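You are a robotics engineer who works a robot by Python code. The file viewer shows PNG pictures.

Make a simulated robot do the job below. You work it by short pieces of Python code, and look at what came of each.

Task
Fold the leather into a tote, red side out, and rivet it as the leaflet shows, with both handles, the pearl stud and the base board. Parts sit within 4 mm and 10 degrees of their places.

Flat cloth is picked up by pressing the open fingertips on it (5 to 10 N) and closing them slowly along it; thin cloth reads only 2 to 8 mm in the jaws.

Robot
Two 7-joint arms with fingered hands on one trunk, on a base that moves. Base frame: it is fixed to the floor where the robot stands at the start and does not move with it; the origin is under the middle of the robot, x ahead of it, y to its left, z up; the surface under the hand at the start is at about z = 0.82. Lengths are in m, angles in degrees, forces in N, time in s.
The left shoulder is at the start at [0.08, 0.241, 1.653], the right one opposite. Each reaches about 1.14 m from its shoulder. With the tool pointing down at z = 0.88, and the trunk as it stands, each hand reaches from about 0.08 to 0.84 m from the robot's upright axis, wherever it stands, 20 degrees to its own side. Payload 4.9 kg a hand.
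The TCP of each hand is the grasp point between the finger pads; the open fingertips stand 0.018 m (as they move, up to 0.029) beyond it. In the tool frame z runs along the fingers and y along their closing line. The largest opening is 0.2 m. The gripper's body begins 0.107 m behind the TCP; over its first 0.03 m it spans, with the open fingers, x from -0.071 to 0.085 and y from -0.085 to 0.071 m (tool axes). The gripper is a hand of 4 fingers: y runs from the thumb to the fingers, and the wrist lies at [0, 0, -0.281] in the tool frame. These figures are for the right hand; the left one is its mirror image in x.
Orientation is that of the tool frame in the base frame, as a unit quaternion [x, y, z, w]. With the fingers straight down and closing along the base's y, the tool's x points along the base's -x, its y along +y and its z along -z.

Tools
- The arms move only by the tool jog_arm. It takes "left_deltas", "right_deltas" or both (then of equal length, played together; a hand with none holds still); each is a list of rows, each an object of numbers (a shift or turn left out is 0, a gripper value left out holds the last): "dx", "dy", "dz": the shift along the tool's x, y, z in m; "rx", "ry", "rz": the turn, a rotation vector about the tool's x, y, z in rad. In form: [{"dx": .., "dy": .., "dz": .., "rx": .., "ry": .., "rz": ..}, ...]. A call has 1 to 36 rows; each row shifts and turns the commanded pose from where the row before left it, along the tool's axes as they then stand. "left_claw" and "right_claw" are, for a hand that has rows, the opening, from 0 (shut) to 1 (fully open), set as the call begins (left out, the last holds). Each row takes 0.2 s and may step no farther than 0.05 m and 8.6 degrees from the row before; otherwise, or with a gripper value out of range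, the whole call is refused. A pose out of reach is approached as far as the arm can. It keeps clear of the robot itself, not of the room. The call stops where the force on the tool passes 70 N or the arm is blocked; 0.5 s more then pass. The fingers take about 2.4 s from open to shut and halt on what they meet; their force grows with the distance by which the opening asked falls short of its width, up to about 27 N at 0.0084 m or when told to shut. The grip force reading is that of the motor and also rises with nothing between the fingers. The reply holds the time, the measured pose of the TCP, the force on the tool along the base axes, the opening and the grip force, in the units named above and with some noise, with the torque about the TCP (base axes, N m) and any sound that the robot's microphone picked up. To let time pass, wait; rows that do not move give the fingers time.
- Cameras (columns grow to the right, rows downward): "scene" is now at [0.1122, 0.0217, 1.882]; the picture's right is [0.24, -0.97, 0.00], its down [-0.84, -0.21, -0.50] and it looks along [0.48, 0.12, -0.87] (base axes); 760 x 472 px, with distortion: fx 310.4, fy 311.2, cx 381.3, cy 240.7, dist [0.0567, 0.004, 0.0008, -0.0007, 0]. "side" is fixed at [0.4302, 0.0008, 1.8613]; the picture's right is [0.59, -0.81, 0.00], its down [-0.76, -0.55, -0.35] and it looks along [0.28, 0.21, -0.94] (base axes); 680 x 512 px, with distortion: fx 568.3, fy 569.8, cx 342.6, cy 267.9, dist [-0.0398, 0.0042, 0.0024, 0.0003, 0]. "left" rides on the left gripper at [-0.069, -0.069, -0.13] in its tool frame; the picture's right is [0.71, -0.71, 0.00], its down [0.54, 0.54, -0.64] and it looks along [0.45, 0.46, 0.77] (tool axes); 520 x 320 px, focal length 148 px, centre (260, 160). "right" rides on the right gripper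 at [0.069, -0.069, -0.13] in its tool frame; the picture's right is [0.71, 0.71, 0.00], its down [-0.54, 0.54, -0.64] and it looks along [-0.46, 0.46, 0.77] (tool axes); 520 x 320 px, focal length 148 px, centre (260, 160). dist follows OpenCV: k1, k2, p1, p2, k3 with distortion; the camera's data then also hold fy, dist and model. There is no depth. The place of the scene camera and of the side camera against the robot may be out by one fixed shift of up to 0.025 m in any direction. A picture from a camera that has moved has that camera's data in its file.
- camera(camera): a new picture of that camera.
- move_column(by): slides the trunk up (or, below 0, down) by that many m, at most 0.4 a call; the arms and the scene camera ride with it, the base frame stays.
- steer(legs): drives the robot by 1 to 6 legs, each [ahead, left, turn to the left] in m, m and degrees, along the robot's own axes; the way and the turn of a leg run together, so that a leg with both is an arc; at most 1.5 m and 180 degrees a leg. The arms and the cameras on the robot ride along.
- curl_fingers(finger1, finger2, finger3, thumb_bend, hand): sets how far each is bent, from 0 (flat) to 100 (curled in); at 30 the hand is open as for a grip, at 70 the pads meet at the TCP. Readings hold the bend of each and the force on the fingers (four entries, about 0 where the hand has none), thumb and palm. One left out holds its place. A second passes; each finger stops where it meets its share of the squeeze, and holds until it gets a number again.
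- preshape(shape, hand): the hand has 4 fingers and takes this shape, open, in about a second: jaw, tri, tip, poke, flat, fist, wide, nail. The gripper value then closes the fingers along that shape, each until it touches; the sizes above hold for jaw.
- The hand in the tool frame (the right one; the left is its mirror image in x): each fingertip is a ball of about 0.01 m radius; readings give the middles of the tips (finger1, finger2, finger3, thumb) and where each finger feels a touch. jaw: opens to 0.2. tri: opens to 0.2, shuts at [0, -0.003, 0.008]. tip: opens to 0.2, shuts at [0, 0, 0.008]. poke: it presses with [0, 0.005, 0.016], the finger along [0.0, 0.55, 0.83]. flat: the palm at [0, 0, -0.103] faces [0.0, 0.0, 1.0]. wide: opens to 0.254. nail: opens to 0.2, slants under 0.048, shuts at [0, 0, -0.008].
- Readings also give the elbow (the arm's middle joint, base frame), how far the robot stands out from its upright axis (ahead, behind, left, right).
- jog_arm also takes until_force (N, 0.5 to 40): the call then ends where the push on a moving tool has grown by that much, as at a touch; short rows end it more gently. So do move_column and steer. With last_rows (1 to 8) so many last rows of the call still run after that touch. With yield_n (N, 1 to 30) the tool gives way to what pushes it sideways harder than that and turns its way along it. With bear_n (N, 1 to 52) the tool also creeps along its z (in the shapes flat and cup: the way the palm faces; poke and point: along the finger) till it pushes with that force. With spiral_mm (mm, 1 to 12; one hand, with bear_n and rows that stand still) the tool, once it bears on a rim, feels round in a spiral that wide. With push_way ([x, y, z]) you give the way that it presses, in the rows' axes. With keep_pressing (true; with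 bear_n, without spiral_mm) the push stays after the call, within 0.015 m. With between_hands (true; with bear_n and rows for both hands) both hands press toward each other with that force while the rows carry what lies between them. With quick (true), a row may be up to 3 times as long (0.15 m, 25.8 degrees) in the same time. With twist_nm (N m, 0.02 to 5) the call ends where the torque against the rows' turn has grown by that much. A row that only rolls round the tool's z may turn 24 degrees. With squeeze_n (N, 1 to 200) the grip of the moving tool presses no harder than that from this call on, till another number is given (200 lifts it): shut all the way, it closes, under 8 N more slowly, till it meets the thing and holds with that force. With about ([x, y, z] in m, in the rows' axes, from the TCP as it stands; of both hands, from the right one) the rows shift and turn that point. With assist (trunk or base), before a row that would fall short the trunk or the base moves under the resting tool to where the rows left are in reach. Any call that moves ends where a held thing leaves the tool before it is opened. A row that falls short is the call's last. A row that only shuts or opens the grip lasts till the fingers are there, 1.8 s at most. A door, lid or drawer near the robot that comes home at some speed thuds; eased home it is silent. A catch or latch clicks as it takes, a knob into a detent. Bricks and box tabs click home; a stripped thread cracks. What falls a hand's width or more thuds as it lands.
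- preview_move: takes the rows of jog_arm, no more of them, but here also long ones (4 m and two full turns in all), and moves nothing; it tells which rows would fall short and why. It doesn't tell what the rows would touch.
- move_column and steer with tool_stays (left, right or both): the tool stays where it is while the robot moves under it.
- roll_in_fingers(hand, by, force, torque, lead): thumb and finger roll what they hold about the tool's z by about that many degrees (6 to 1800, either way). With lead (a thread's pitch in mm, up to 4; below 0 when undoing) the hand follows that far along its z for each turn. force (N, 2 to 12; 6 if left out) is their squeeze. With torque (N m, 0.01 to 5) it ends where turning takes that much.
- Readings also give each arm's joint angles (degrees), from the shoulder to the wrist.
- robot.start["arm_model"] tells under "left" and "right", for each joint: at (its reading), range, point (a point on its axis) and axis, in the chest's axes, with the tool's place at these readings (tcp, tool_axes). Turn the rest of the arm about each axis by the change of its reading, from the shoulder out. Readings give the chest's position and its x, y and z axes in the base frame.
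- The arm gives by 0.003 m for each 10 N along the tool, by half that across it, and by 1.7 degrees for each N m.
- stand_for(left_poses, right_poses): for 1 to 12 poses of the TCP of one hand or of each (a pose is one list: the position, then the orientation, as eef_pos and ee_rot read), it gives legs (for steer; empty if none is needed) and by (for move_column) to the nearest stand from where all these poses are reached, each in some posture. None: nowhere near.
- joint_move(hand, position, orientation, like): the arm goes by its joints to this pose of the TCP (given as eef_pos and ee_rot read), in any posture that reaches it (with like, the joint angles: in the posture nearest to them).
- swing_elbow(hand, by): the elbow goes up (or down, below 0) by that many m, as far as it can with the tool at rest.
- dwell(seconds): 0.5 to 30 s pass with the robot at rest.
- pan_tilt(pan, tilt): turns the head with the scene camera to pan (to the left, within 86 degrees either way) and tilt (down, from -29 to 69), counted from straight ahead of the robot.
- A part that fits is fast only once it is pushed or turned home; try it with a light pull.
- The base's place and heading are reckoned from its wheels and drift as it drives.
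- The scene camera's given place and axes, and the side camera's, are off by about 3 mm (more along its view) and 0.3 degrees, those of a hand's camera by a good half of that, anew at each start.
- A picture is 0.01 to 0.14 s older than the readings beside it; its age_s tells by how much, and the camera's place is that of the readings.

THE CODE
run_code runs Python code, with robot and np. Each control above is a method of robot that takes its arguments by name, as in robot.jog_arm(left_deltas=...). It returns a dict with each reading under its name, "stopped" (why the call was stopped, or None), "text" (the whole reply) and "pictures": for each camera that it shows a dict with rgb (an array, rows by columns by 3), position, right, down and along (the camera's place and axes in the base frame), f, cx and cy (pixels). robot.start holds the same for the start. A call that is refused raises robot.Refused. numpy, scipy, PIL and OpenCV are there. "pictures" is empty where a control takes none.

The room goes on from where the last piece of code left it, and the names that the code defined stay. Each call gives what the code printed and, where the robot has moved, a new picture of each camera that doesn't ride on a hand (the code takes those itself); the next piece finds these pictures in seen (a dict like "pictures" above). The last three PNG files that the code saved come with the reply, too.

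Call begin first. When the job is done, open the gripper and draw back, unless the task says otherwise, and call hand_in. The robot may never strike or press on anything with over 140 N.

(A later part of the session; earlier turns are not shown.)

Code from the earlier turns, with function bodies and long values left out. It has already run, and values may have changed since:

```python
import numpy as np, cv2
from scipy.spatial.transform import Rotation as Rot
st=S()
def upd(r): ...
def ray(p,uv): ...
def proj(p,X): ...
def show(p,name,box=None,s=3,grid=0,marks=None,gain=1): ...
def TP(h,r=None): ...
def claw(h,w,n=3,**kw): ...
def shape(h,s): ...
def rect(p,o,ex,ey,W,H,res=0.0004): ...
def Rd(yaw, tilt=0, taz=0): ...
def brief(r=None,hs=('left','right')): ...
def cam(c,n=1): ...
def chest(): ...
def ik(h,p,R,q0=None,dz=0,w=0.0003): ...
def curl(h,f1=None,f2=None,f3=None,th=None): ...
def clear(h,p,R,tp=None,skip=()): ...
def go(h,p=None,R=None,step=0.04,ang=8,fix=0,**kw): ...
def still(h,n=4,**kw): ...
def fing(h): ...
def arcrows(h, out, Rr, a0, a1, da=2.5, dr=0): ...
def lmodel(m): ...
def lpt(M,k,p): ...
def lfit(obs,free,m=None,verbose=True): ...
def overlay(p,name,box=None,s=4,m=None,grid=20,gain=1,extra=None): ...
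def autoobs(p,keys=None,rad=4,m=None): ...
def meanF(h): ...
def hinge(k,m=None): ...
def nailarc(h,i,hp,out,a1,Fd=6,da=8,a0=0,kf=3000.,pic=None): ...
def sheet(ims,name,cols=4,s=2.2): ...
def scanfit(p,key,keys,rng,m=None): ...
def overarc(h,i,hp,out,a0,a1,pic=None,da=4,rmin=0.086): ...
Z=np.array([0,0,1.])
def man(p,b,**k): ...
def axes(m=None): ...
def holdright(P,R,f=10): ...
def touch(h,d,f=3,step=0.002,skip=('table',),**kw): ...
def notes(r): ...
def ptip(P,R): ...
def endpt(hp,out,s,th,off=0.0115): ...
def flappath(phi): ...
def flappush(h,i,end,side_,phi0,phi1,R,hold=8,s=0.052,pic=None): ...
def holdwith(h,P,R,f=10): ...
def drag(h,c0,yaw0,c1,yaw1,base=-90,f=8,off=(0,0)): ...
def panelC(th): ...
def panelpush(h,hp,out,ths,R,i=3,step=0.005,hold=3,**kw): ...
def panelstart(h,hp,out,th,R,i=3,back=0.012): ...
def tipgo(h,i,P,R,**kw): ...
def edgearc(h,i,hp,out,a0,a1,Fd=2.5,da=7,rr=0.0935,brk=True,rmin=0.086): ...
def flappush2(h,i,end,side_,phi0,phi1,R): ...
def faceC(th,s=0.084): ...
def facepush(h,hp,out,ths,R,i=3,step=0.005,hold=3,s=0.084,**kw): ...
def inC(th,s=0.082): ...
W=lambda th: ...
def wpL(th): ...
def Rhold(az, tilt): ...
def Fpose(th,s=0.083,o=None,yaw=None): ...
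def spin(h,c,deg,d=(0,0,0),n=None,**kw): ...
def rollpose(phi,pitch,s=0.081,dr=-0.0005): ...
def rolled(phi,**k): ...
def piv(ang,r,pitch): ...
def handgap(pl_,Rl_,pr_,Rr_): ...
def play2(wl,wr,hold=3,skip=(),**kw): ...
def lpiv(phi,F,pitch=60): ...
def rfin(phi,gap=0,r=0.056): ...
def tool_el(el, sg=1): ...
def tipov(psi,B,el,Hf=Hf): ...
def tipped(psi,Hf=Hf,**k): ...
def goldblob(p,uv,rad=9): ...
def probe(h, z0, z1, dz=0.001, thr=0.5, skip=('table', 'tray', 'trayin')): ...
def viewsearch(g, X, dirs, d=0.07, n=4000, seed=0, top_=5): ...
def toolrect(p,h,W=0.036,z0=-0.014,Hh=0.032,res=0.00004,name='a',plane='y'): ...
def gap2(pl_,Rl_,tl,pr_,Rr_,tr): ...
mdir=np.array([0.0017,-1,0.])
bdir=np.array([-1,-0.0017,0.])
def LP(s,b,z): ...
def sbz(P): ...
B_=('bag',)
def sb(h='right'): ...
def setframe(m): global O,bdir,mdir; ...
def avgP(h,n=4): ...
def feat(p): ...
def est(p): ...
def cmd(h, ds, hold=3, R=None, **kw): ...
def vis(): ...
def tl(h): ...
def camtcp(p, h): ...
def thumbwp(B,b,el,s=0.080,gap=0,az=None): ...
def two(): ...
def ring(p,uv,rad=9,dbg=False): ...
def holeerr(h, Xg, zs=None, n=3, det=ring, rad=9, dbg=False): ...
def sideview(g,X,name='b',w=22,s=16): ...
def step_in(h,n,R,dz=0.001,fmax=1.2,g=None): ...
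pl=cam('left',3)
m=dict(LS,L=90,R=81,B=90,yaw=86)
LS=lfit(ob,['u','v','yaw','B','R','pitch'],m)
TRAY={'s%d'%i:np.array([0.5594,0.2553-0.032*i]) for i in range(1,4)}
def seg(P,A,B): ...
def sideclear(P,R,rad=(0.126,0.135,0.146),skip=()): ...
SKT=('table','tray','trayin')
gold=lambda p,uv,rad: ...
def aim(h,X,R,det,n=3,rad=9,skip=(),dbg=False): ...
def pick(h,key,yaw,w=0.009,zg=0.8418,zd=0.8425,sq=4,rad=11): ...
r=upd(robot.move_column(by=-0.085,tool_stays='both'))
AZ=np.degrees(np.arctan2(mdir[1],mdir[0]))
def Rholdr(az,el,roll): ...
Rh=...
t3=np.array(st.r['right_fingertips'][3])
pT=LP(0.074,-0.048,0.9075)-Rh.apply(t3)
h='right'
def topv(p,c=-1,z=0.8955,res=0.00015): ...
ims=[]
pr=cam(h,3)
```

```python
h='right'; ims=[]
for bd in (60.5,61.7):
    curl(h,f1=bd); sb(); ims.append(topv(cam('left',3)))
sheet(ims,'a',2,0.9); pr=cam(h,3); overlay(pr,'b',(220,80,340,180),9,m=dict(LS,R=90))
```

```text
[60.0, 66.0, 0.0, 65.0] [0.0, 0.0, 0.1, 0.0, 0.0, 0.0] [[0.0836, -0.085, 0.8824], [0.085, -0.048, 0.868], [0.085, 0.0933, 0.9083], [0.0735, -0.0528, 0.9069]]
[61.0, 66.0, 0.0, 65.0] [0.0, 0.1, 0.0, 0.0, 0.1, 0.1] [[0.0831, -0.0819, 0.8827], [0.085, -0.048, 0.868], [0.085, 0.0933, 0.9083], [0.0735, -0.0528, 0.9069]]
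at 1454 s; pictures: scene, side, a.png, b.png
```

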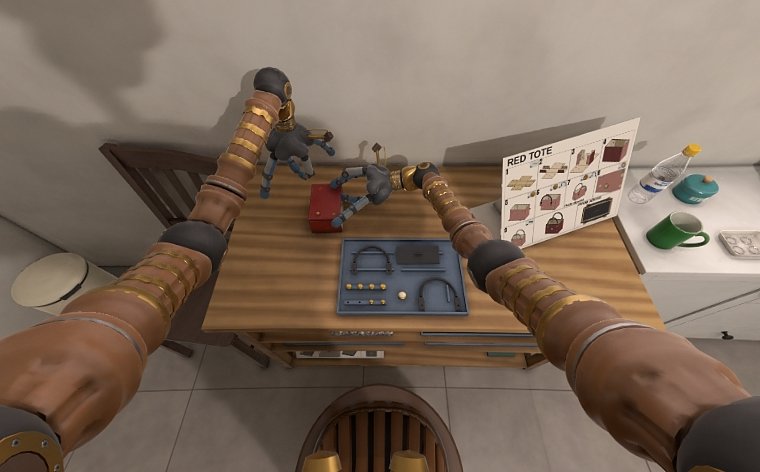

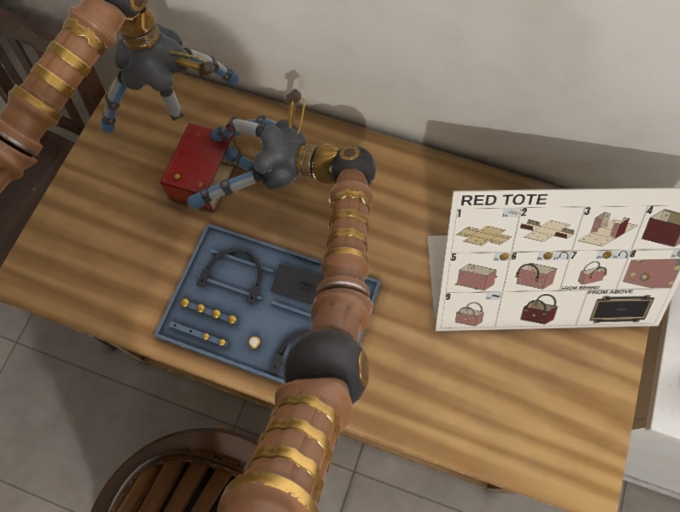

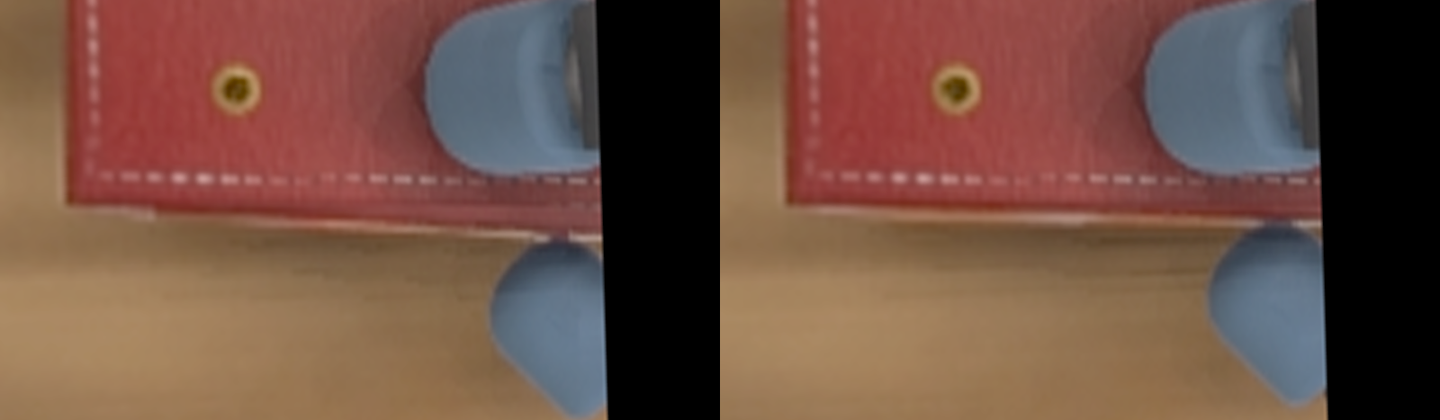

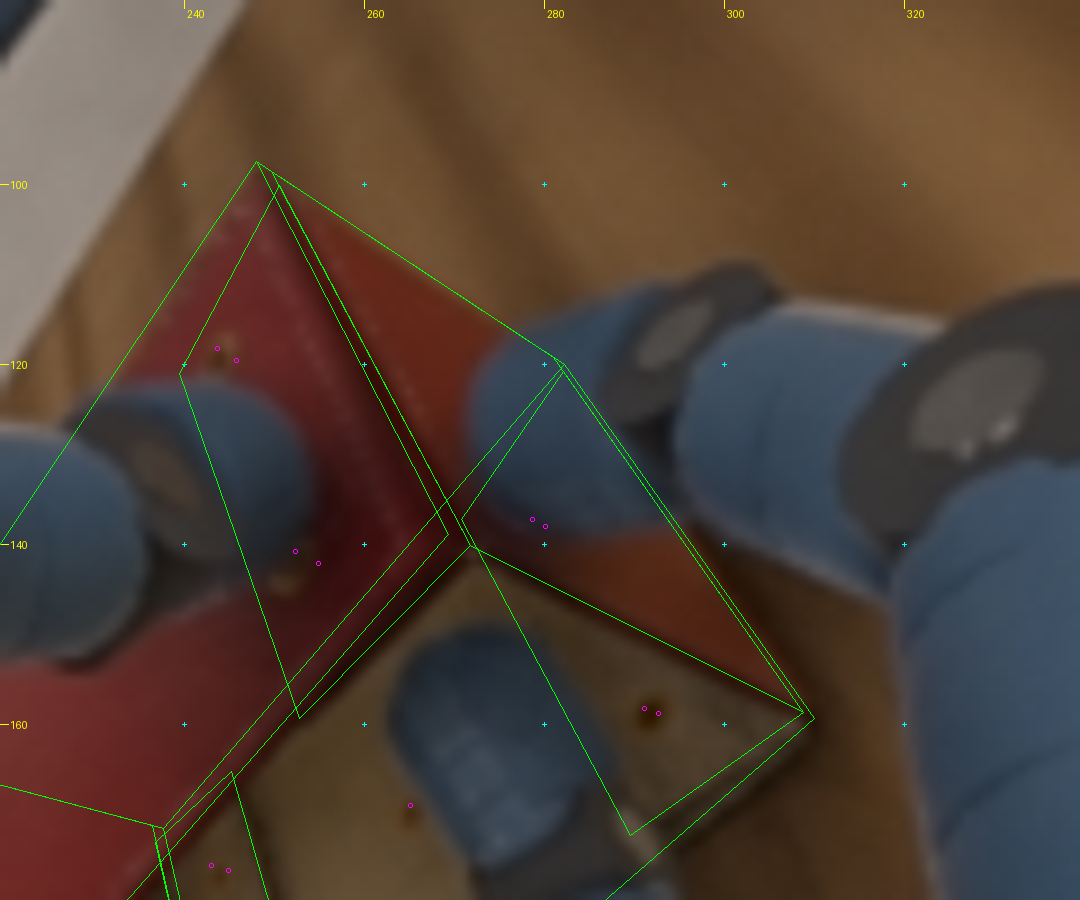

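```python
h='right'; ims=[]
cmd(h,[(0,0,-0.002)],skip=B_); sb()
curl(h,f1=62.3); sb(); ims.append(topv(cam('left',3)))
for bd in (70,71,72,72.7,73.4,74,74.7):
    curl(h,f2=bd); sb()
    if st.r['right_finger forces'][1]>1.3: break
fing(h); ims.append(topv(cam('left',3))); sheet(ims,'a',2,0.9); tl('left')
```

```text
[61.0, 66.0, 0.0, 65.0] [0.0, 0.1, 0.1, 0.1, 0.2, 0.1] [[0.0833, -0.0819, 0.8798], [0.0853, -0.048, 0.8651], [0.0852, 0.0933, 0.9054], [0.0737, -0.0528, 0.904]]
[62.0, 66.0, 0.0, 65.0] [0.0, 0.1, 0.1, 0.0, 0.3, 0.1] [[0.0835, -0.0804, 0.8799], [0.0854, -0.048, 0.865], [0.0853, 0.0933, 0.9053], [0.0738, -0.0528, 0.9039]]
[62.0, 70.0, 0.0, 65.0] [0.1, 0.1, 0.0, 0.0, 0.3, 0.0] [[0.0835, -0.0804, 0.8799], [0.083, -0.0491, 0.8739], [0.0853, 0.0933, 0.9053], [0.0738, -0.0528, 0.9039]]
[62.0, 71.0, 0.0, 65.0] [0.1, 0.1, 0.0, 0.0, 0.2, 0.1] [[0.0835, -0.0804, 0.8799], [0.0835, -0.0494, 0.8761], [0.0853, 0.0933, 0.9053], [0.0738, -0.0528, 0.9039]]
[62.0, 72.0, 0.0, 65.0] [0.0, 0.0, 0.1, 0.1, 0.3, 0.0] [[0.0834, -0.0804, 0.8799], [0.0849, -0.05, 0.8794], [0.0852, 0.0933, 0.9053], [0.0737, -0.0528, 0.9039]]
[62.0, 72.0, 0.0, 65.0] [0.0, 0.0, 0.0, 0.0, 0.2, 0.0] [[0.0835, -0.0804, 0.8799], [0.085, -0.05, 0.8794], [0.0853, 0.0933, 0.9053], [0.0738, -0.0528, 0.9039]]
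[62.0, 73.0, 0.0, 65.0] [0.2, 1.6, 0.0, 0.1, 1.2, 0.0] [[0.0833, -0.0804, 0.88], [0.0853, -0.05, 0.8828], [0.0849, 0.0934, 0.9051], [0.0747, -0.0541, 0.9042]]
  ff [0.2, 1.6, 0.0, 0.1, 1.2, 0.0] w 0.0221 gf 1.1 meanF [-0.2  0.3 -0.1] p [0.9192 0.3005 0.8855] tips [[0.9192, 0.3028, 0.8828], [0.923, 0.3135, 0.9042]] touch [None, [0.9188, 0.3029, 0.8906], None, [0.9223, 0.3139, 0.8949]]
z 0.9338 [0.9458 0.4209] F [0.1 0.1 0. ] ff 4.3 4.3 w 0.0026 touch [0.0011, 0.0053, 0.0016] [0.0006, -0.0046, 0.0002]
at 1460 s; pictures: scene, side, a.png
```

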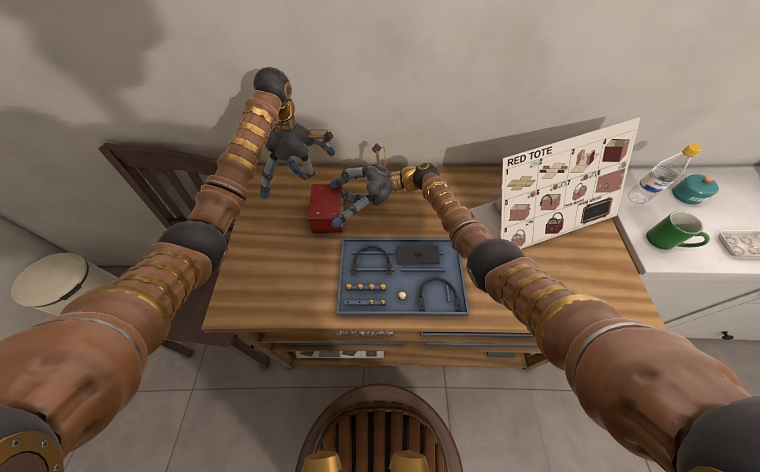

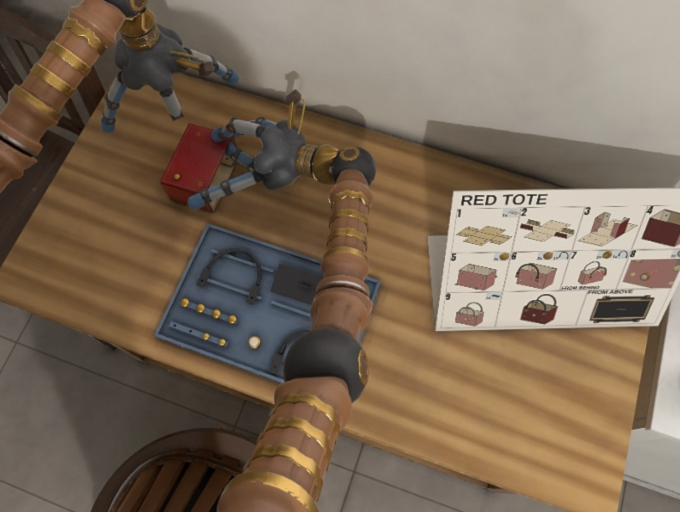

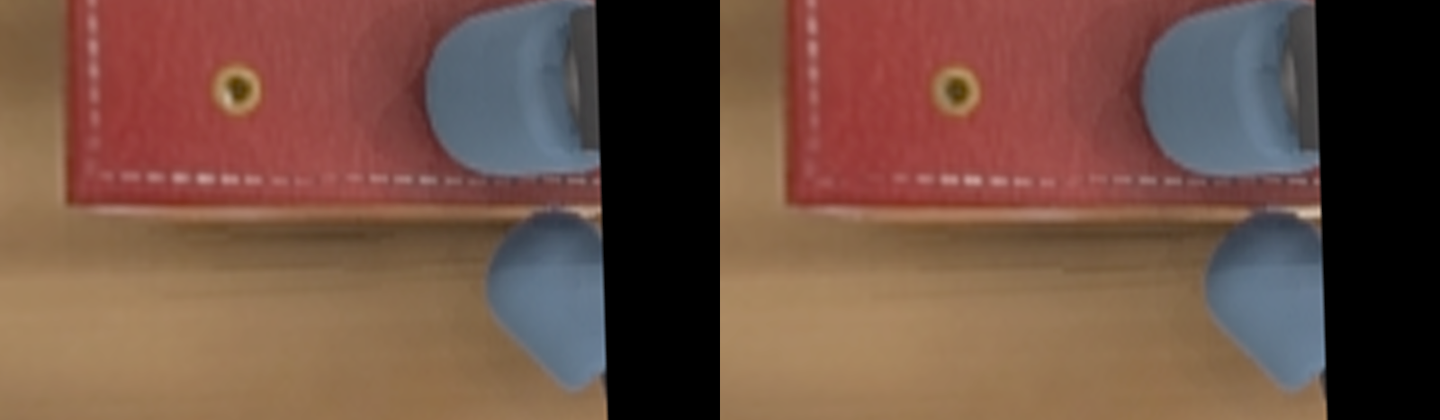

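```python
h='left'; RI=Rd(-120); HOLE=LP(0.0278,-0.0507,0.8950)
go(h,(0.90,0.46,0.945),Rd(-60),step=0.03,ang=6,skip=B_); go(h,(0.90,0.46,0.945),RI,ang=6,skip=B_)
xax=RI.apply([1,0,0]); go(h,HOLE+xax*0.016+[0,0,0.03],RI,step=0.02,skip=B_); go(h,HOLE+xax*0.016+[0,0,0.0175],RI,step=0.006,skip=B_); print(handgap(*TP('left'),*TP('right'))); brief(hs=h)
e,zc=aim(h,HOLE,RI,ring,n=4,skip=B_,dbg=True); tl(h)
```

```text
0.028096723700653404
t=1466.7 stopped=None
 left p=[0.9268 0.3752 0.9129] z=[ 0.001 -0.004 -1.   ] y=[ 0.864 -0.504  0.003] F=[-0.4 -0.1  0.8] w=0.0026 gf=4.6 ff=[0.1, 4.3, 0.0, 0.0, 4.2, 0.1] J=[  26   48  -56   70   39 -100   -4]
aim [[-8.3, -15.1], [-8.4, -14.2], [-8.9, -14.3], [-7.2, -15.5]] [0.9191 0.3598 0.895 ] 0.9126
z 0.9140 [0.9263 0.3753] F [-0.1 -0.4 -0.1] ff 3.7 3.7 w 0.0026 touch [-0.0007, 0.0064, 0.0024] [0.0008, -0.0051, 0.0009]
at 1471 s; pictures: scene, side, a.png
```

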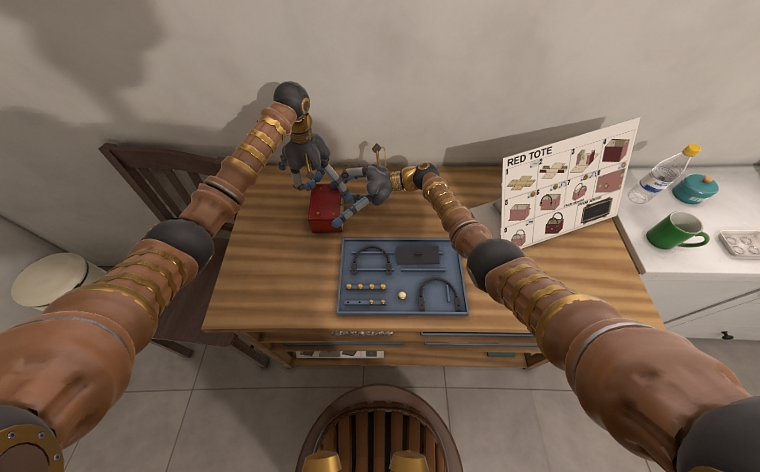

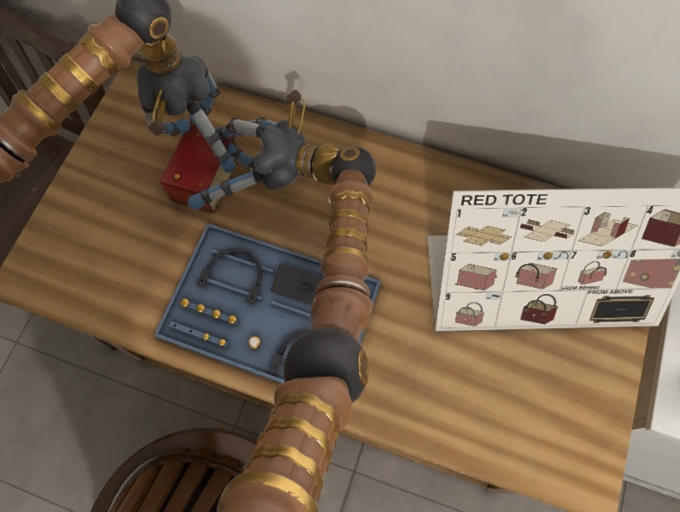

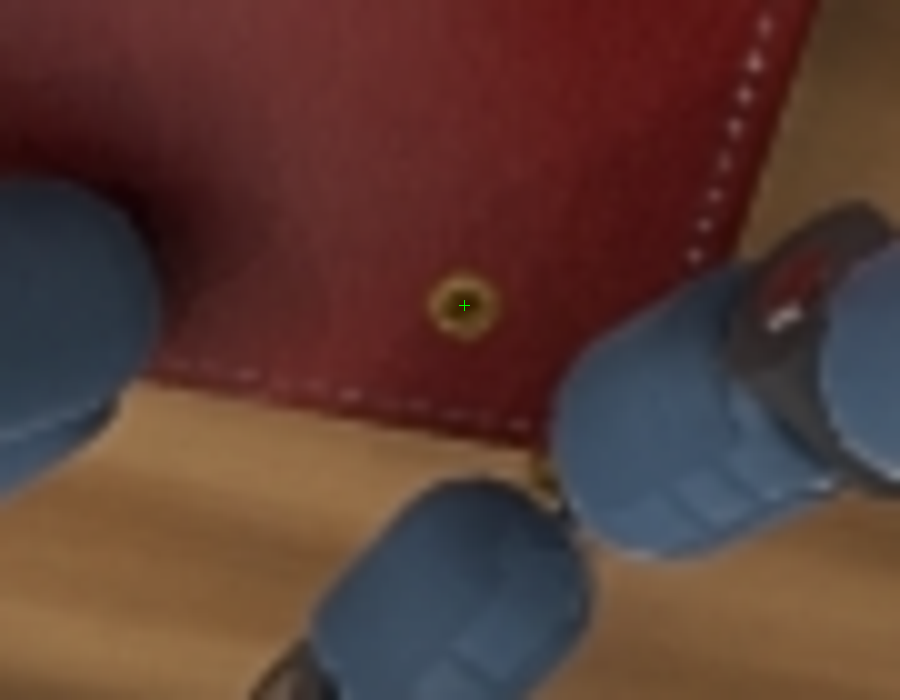

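```python
h='left'; HOLE=np.r_[TP(h)[0][:2]+e,0.895]
cmd(h,[np.r_[e/2,0]-xax*0.0005]*2+[(0,0,0.9115-zc)],R=RI,skip=B_); tl(h)
pr=sideview('right',HOLE); print(handgap(*TP('left'),*TP('right')))
```

```text
z 0.9127 [0.9179 0.3588] F [-0.2 -0.2 -0.1] ff 3.6 3.6 w 0.0026 touch [-0.0008, 0.0072, 0.0019] [0.0017, -0.0046, 0.0009]
0.010545769159712701
at 1473 s; pictures: scene, side, b.png
```

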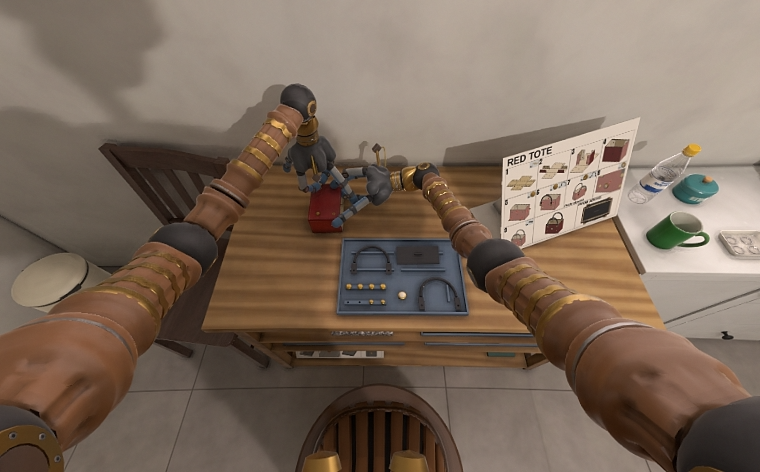

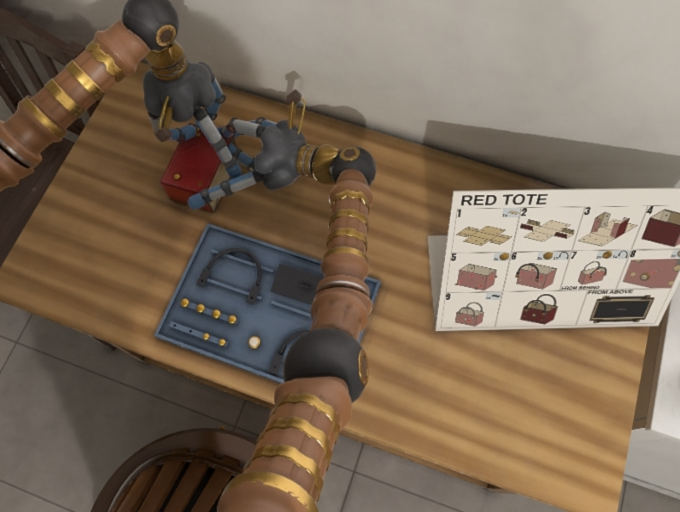

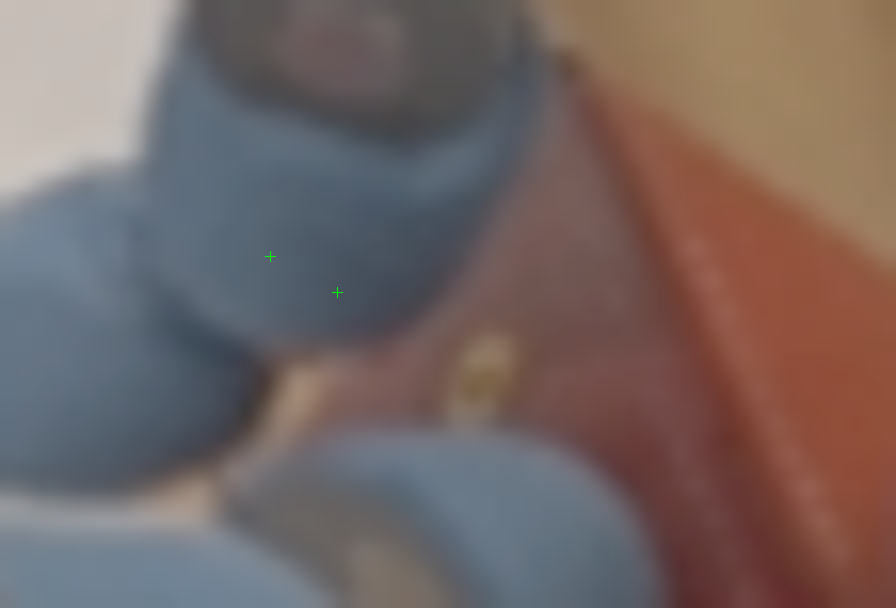

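```python
h='left'; cmd(h,[(0,0,0.01),(0,0.02,0.02)],R=RI,skip=B_)
pr=cam('right',1); C=pr['position']; print(C); rs=np.random.RandomState(1); cand=[]
for i in range(2500):
    d=rs.uniform(0.08,0.15); uv=(rs.uniform(150,400),rs.uniform(15,120)); X=C+ray(pr,uv)[0]*d
    yaw=rs.uniform(-150,-30); R=Rd(yaw); v=R.inv().apply(C-X)/d
    if abs(v[2])>0.25: continue
    p=X-R.apply([0,0,0.008]); g=handgap(p,R,*TP('right'))
    if g>0.008 and clear(h,p,R)['wall']>0.015: cand.append((d,yaw,p,v,g))
cand.sort(key=lambda c:c[0])
for c in cand[:14]: print(round(c[0],3),round(c[1]),c[2],c[3].round(2),round(c[4],3))
```

```text
[0.9897 0.1885 0.9776]
0.081 -45 [0.9738 0.267  0.9943] [-0.83 -0.55  0.11] 0.028
0.081 -36 [0.9663 0.2649 0.9727] [-0.79 -0.59 -0.16] 0.011
0.081 -58 [0.9816 0.269  0.9818] [-0.9  -0.44 -0.05] 0.013
0.081 -140 [0.9698 0.267  0.9799] [-0.43  0.9  -0.07] 0.008
0.082 -61 [0.9829 0.2699 0.9813] [-0.91 -0.42 -0.05] 0.01
0.082 -58 [0.9844 0.2707 0.9827] [-0.88 -0.47 -0.03] 0.015
0.083 -149 [0.9572 0.2633 0.9728] [-0.14  0.98 -0.15] 0.008
0.083 -145 [0.949  0.2598 0.9757] [-0.1   0.99 -0.12] 0.01
0.083 -137 [0.9518 0.2615 0.9768] [-0.26  0.96 -0.11] 0.01
0.083 -53 [0.9717 0.2694 0.9892] [-0.91 -0.41  0.04] 0.012
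0.083 -52 [0.965  0.2682 0.9893] [-0.93 -0.35  0.04] 0.008
0.084 -50 [0.9842 0.272  0.9823] [-0.81 -0.59 -0.04] 0.026
0.084 -43 [0.9648 0.2688 0.985 ] [-0.86 -0.5  -0.01] 0.019
0.085 -63 [0.9949 0.2707 0.9648] [-0.84 -0.49 -0.24] 0.012
at 1474 s; pictures: scene, side
```

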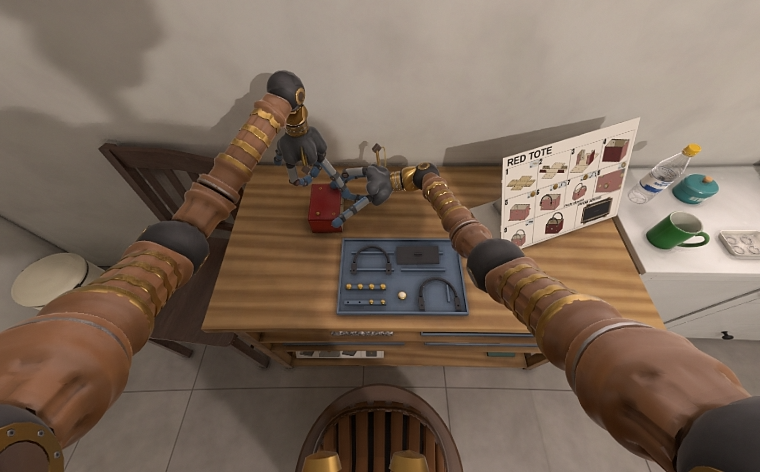

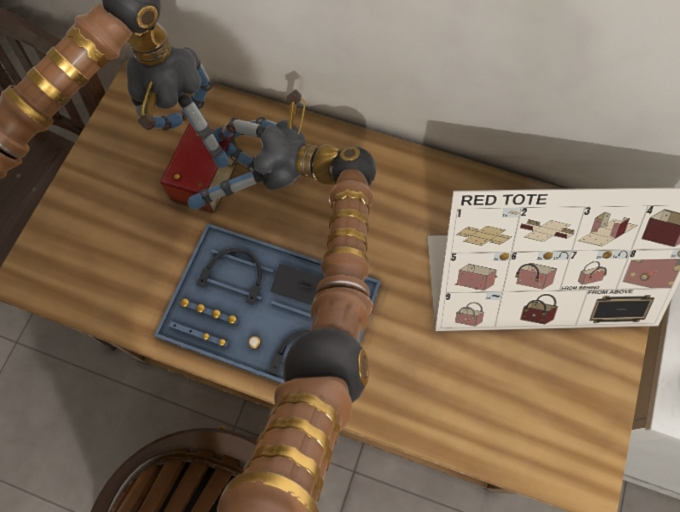

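```python
h='left'; Rv_=Rd(-145,6,0)
go(h,(0.93,0.40,0.985),Rd(-130,6,0),step=0.02,ang=5,skip=B_); go(h,(0.955,0.36,0.985),Rv_,step=0.02,ang=5,skip=B_); go(h,(0.96,0.30,0.985),Rv_,step=0.015,skip=B_); still(h,2); brief(hs=h); tl(h)
pr=cam('right',4); toolrect(pr,'left',plane='x',name='a'); pl_,Rl_=TP(h); print(Rl_.inv().apply(pr['position']-pl_))
uv=proj(pr,pl_)[0]; show(pr,'b',(uv[0]-50,uv[1]-35,uv[0]+50,uv[1]+55),9,gain=1.4)
```

```text
t=1477.9 stopped=None
 left p=[0.9597 0.3007 0.9844] z=[ 0.109 -0.001 -0.994] y=[ 0.568 -0.821  0.063] F=[0.2 0.4 0.1] w=0.0034 gf=3.4 ff=[0.0, 3.0, 0.0, 0.0, 3.1, 0.0] J=[ 21  55 -59  73  42 -98 -20]
z 0.9844 [0.9597 0.3007] F [ 0.3 -0.  -0.4] ff 3.0 3.1 w 0.0034 touch [-0.0002, 0.0052, 0.0005] [0.0015, -0.0065, 0.0009]
[-0.0403  0.1087  0.0103]
at 1478 s; pictures: scene, side, a.png, b.png
```

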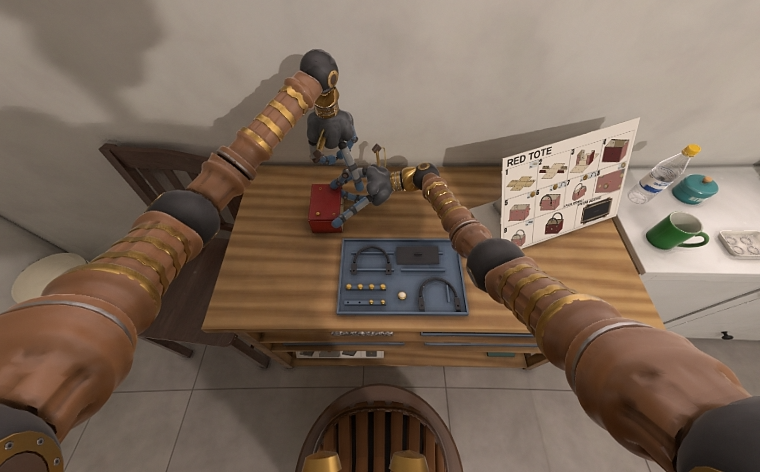

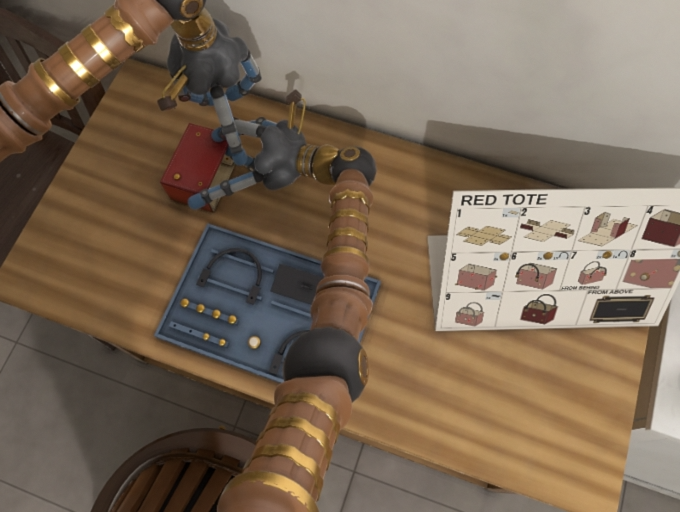

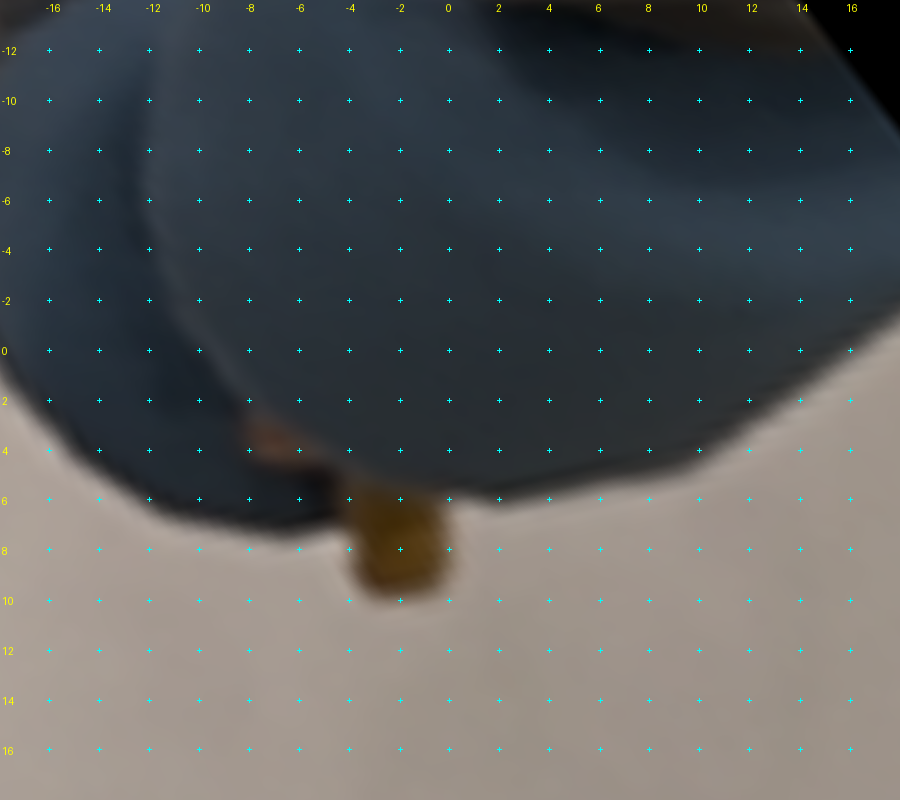

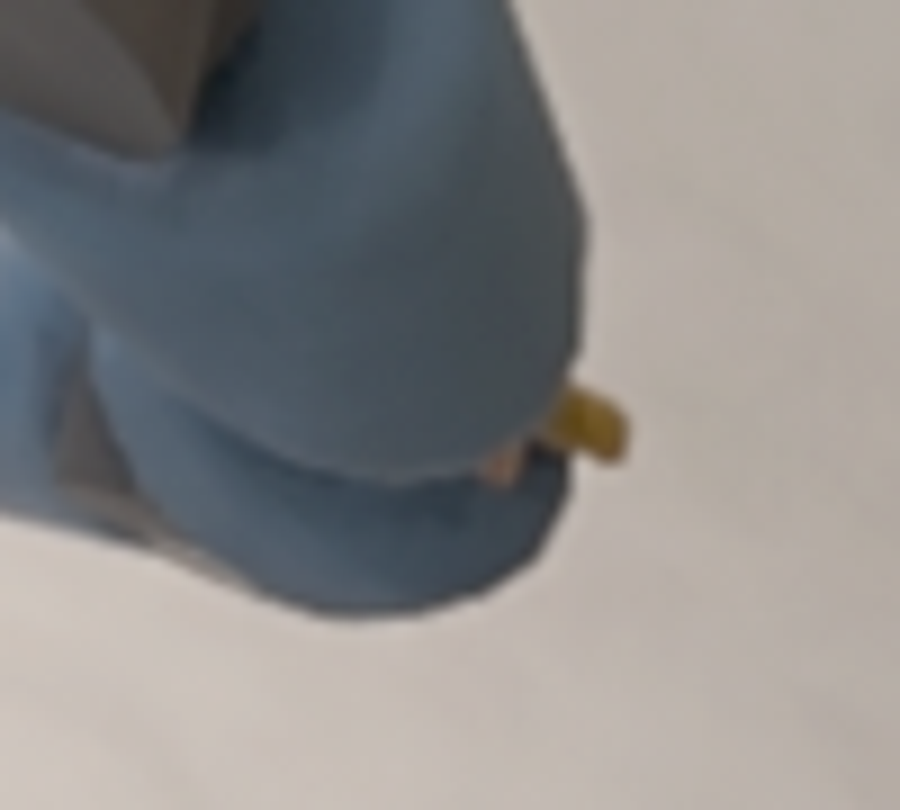

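```python
h='left'
go(h,(0.95,0.37,0.985),Rv_,step=0.02,skip=B_); go(h,(0.93,0.40,0.98),RI,step=0.02,ang=5,skip=B_)
go(h,HOLE+xax*0.016+[0,0.01,0.035],RI,step=0.02,skip=B_); go(h,HOLE+xax*0.016+[0,0,0.0175],RI,step=0.006,skip=B_)
e,zc=aim(h,HOLE,RI,ring,n=4,skip=B_)
cmd(h,[np.r_[e/2,0]-xax*0.0004]*2+[(0,0,0.9105-zc)],R=RI,skip=B_); tl(h)
step_in(h,13,RI,fmax=1.3)
```

```text
aim [[-8.1, -13.2], [-8.1, -13.4], [-8.6, -12.1], [-10.2, -11.9]] [0.9186 0.3605 0.895 ] 0.911
z 0.9119 [0.9176 0.358 ] F [0.  0.1 0. ] ff 3.8 3.8 w 0.0022 touch [0.0003, 0.0054, 0.002] [0.0003, -0.0032, 0.0017]
z 0.9099 [0.9177 0.3609] F [0.1 0.2 0.2] ff 4.2 4.1 side 0.0 0.0 w 0.0033 | other [0.1, 1.1, 0.0, 0.0, 1.2] [ 0.3 -0.2 -0.1]
z 0.9093 [0.918 0.359] F [-0.   0.  -0.6] ff 4.2 4.0 side 0.0 0.1 w 0.0033 | other [0.2, 1.1, 0.0, 0.0, 1.1] [ 0.  -0.3  0. ]
z 0.9073 [0.9177 0.3598] F [ 0.1  0.  -0.1] ff 4.1 4.1 side 0.0 0.1 w 0.0033 | other [0.1, 1.2, 0.0, 0.0, 1.0] [ 0.3 -0.1  0.1]
z 0.9071 [0.9178 0.3602] F [ 0.3  0.1 -0.1] ff 4.1 4.1 side 0.1 0.0 w 0.0033 | other [0.1, 1.2, 0.0, 0.1, 1.1] [ 0.2  0.1 -0.2]
z 0.9062 [0.918  0.3597] F [-0.1  0.1  0.2] ff 3.5 3.4 side 0.1 0.0 w 0.0027 | other [0.0, 1.2, 0.1, 0.0, 1.0] [ 0.2 -0.1  0.2]
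z 0.9061 [0.9183 0.3592] F [-0.1 -0.2  0.1] ff 4.1 4.1 side 0.0 0.1 w 0.0027 | other [0.2, 1.1, 0.0, 0.0, 1.1] [-0.2 -0.1  0. ]
z 0.9042 [0.9179 0.3598] F [-0.3  0.1 -0.2] ff 3.4 3.4 side 0.1 0.0 w 0.0022 | other [0.0, 1.1, 0.0, 0.0, 1.2] [0.1 0.  0. ]
z 0.9026 [0.9178 0.3598] F [ 0.1 -0.2 -0.3] ff 3.6 3.6 side 0.0 0.1 w 0.0022 | other [0.1, 1.0, 0.0, 0.1, 1.1] [-0.   0.1  0.2]
z 0.9025 [0.918  0.3593] F [ 0.  -0.2 -0.1] ff 3.6 3.6 side 0.0 0.0 w 0.0022 | other [0.1, 1.1, 0.1, 0.0, 1.1] [ 0.3 -0.1 -0.3]
z 0.8995 [0.9178 0.3596] F [-0.2 -0.1  0. ] ff 4.3 4.3 side 0.0 0.0 w 0.0021 | other [0.1, 1.2, 0.0, 0.0, 1.1] [0.2 0.2 0.1]
z 0.9001 [0.9169 0.3604] F [ 0.2 -0.  -0.1] ff 4.3 4.2 side 0.0 0.0 w 0.0021 | other [0.1, 1.1, 0.1, 0.0, 1.2] [-0.1 -0.2  0.1]
z 0.8983 [0.9172 0.3602] F [0.1 0.1 0.2] ff 4.4 4.3 side 0.0 0.0 w 0.0021 | other [0.1, 1.1, 0.0, 0.0, 1.0] [ 0.  -0.   0.3]
z 0.8983 [0.9172 0.3602] F [0.  0.1 0.4] ff 4.0 4.0 side 0.1 0.0 w 0.0031 | other [0.1, 1.1, 0.0, 0.0, 1.1] [ 0.2  0.2 -0.1]
at 1503 s; pictures: scene, side
```

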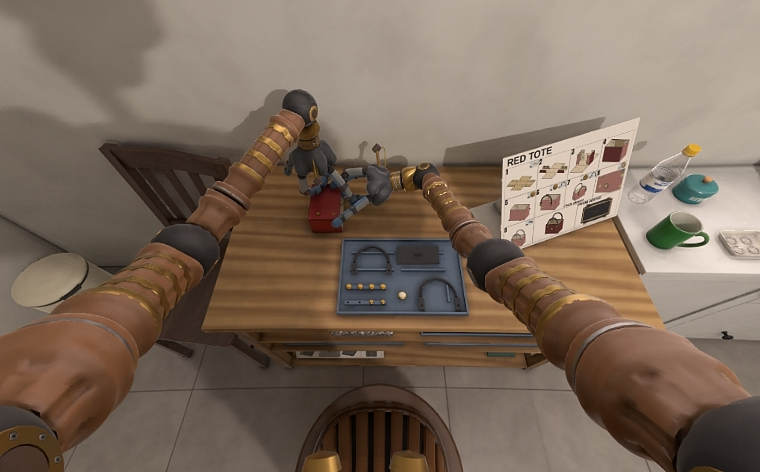

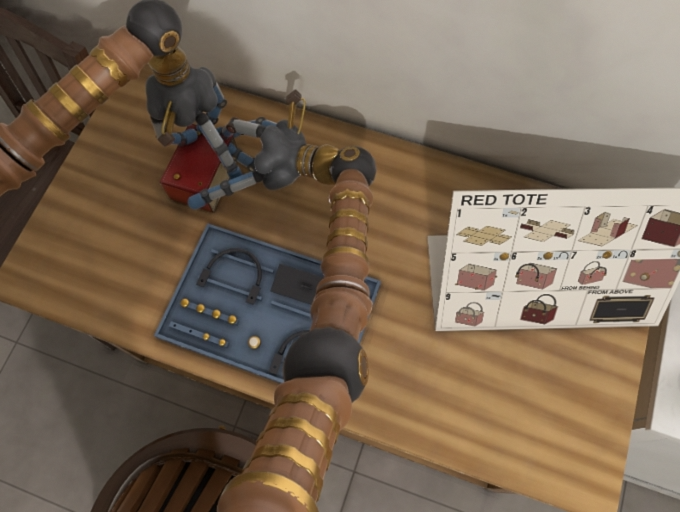

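```python
h='left'
def press(h,R,fmax=7,n=8,dz=0.0007,skip=B_):
    for i in range(n):
        r=cmd(h,[(0,0,-dz)],R=R,hold=4,skip=skip); tl(h)
        if 'snap' in r['text'] or 'click' in r['text']: return True
        if meanF(h)[2]>fmax: break
    return False
ok=press(h,RI); print(ok)
```

```text
z 0.8984 [0.9178 0.3593] F [-0.3  0.3  1.2] ff 3.9 4.6 w 0.0037 touch [0.0005, 0.006, 0.0011] [0.0001, -0.0056, 0.0017]
z 0.8989 [0.9177 0.3592] F [ 0.9 -0.2  2. ] ff 4.7 3.6 w 0.0043 touch [0.0013, 0.0056, 0.0011] [-0.0004, -0.005, 0.0015]
  >>heard: snap
z 0.8988 [0.9179 0.3593] F [-0.1 -0.2  3.4] ff 5.0 5.0 w 0.0042 touch [0.0007, 0.0062, 0.0004] [-0.0005, -0.0052, 0.0006]
True
at 1507 s; pictures: scene, side
```

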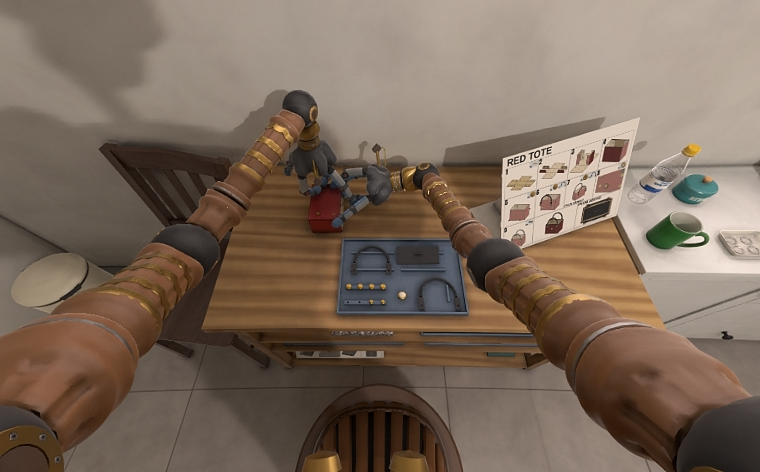

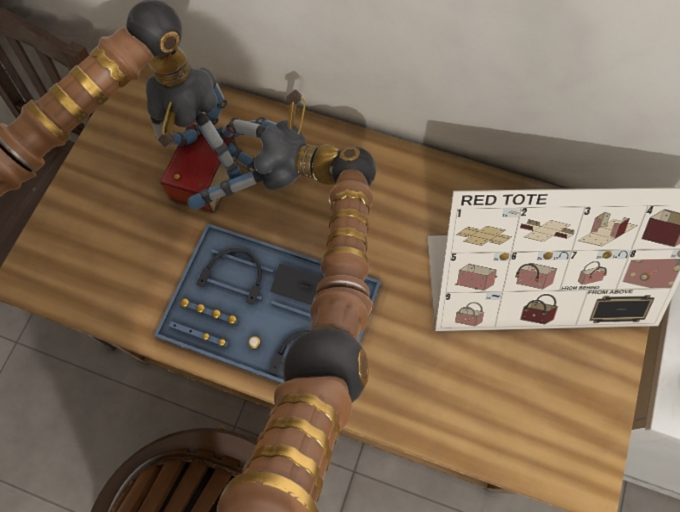

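```python
h='left'
cmd(h,[(0,0,0.0015)]*2,R=RI,hold=4,skip=B_); tl(h); cmd(h,[(0,0,0.0015)],R=RI,hold=4,skip=B_); tl(h)
claw(h,0.012,n=5,skip=B_); cmd(h,[(0,0,0.01),(0.0,0.02,0.02)],R=RI,skip=B_); go(h,(0.87,0.47,0.97),Rd(-100,5,0),skip=B_)
h='right'; curl(h,f2=65); curl(h,f1=45); curl(h,f1=25); cmd(h,[(0,0,0.004)],skip=B_); cmd(h,[mdir*0.015]*3,skip=B_); shape(h,'tip'); claw(h,0.022,n=8,skip=B_)
go(h,ptip(LP(0.125,0,0.896),Rhold(AZ,25)),Rhold(AZ,25),skip=B_); sb()
pl=cam('left',3); pr=cam('right',3); m=dict(LS,R=90,B=90,pitch=-90)
overlay(pl,'a',(130,20,310,170),6,m=m); overlay(pr,'b',(190,40,370,190),6,m=m)
```

```text
z 0.8992 [0.9152 0.3586] F [ 0.6  0.9 -0.2] ff 3.2 3.3 w 0.0033 touch [0.0001, 0.0063, 0.0008] [0.0018, -0.0049, 0.001]
z 0.9008 [0.9179 0.3591] F [-0.4  0.3 -0.9] ff 2.9 3.1 w 0.0029 touch [-0.0005, 0.0057, 0.0005] [0.0012, -0.0046, 0.001]
Traceback (most recent call last):
  File "code171", line 3, in <module>
    claw(h,0.012,n=5,skip=B_); cmd(h,[(0,0,0.01),(0.0,0.02,0.02)],R=RI,skip=B_); go(h,(0.87,0.47,0.97),Rd(-100,5,0),skip=B_)
                               ~~~^^^^^^^^^^^^^^^^^^^^^^^^^^^^^^^^^^^^^^^^^^^^^
  File "code140", line 7, in cmd
    return play(h,rows+[dict(dx=0)]*hold,**kw)
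Clash: left row 0/5: other 0.0004 at [0.9181 0.3618 0.8998]
at 1511 s; pictures: scene, side
```

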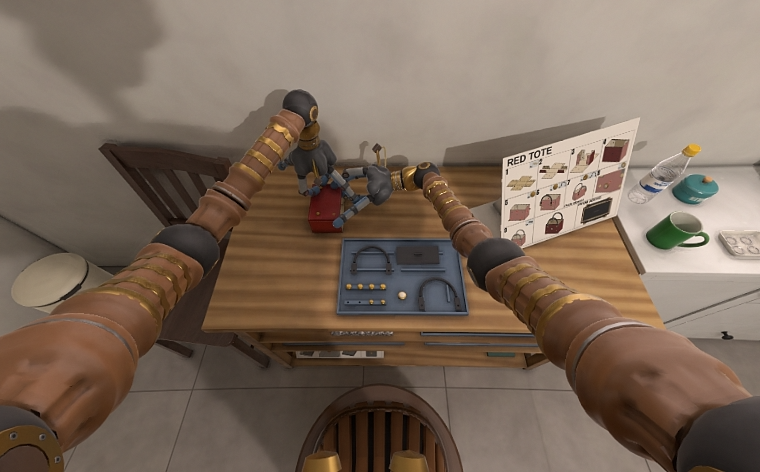

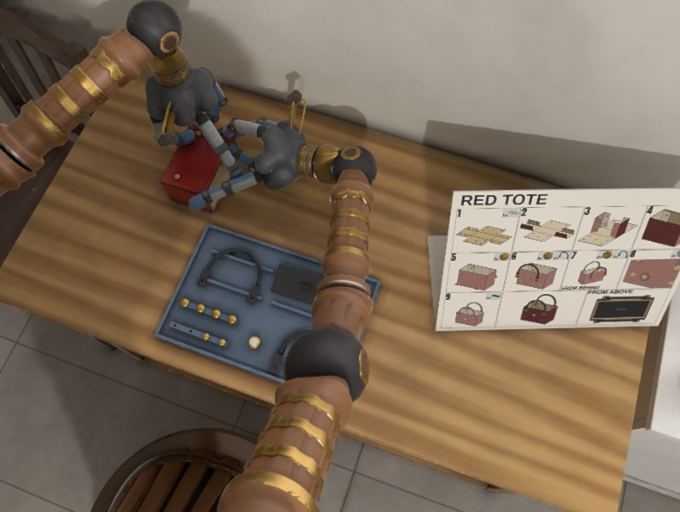

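```python
h='left'; print(st.r['left_finger forces'],st.r['right_finger forces']); pl_,Rl_=TP(h)
for d in [(0,0,0),(0,0,0.006),(0,0.003,0.006),(-0.003,0.003,0.006),(0.003,0.003,0.006),(0,0.02,0.01),(-0.02,0.02,0.01),(0.01,0.02,0.02)]: print(d,round(handgap(pl_+d,Rl_,*TP('right')),4))
cmd(h,[(0,0.001,0.005),(0,0.015,0.003),(0.0,0.02,0.01)],R=RI,skip=('bag','other')); print(st.r['left_finger forces'],st.r['right_finger forces'])
go(h,(0.87,0.47,0.97),Rd(-100,5,0),skip=B_)
h='right'; curl(h,f2=65); curl(h,f1=45); curl(h,f1=25); cmd(h,[(0,0,0.004)],skip=B_); cmd(h,[mdir*0.015]*3,skip=B_); shape(h,'tip'); claw(h,0.022,n=8,skip=B_)
go(h,ptip(LP(0.125,0,0.896),Rhold(AZ,25)),Rhold(AZ,25),skip=B_); sb()
pl=cam('left',3); pr=cam('right',3); m=dict(LS,R=90,B=90,pitch=-90)
overlay(pl,'a',(130,20,310,170),6,m=m); overlay(pr,'b',(190,40,370,190),6,m=m)
```

```text
[0.0, 0.1, 0.1, 0.1, 0.0, 0.1] [0.2, 1.1, 0.1, 0.1, 1.0, 0.0]
(0, 0, 0) 0.0023
(0, 0, 0.006) 0.0002
(0, 0.003, 0.006) 0.0027
(-0.003, 0.003, 0.006) 0.0014
(0.003, 0.003, 0.006) 0.0042
(0, 0.02, 0.01) 0.0139
(-0.02, 0.02, 0.01) -0.0021
(0.01, 0.02, 0.02) 0.0226
  >>stopped in row 6 (right hand): the held thing left the tool; the commanded pose is now the measured one
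[0.0, 0.0, 0.0, 0.0, 0.0, 0.1] [0.1, 0.3, 0.0, 0.0, 0.2, 0.0]
[0.0, 66.0, 0.0, 66.0] [0.0, 0.0, 0.0, 0.0, 0.0, 0.1] [[0.1423, -0.1432, 0.9009], [0.1345, -0.0004, 0.8744], [0.1388, 0.1396, 0.9014], [0.116, -0.0002, 0.9125]]
at 1525 s; pictures: scene, side, a.png, b.png
```

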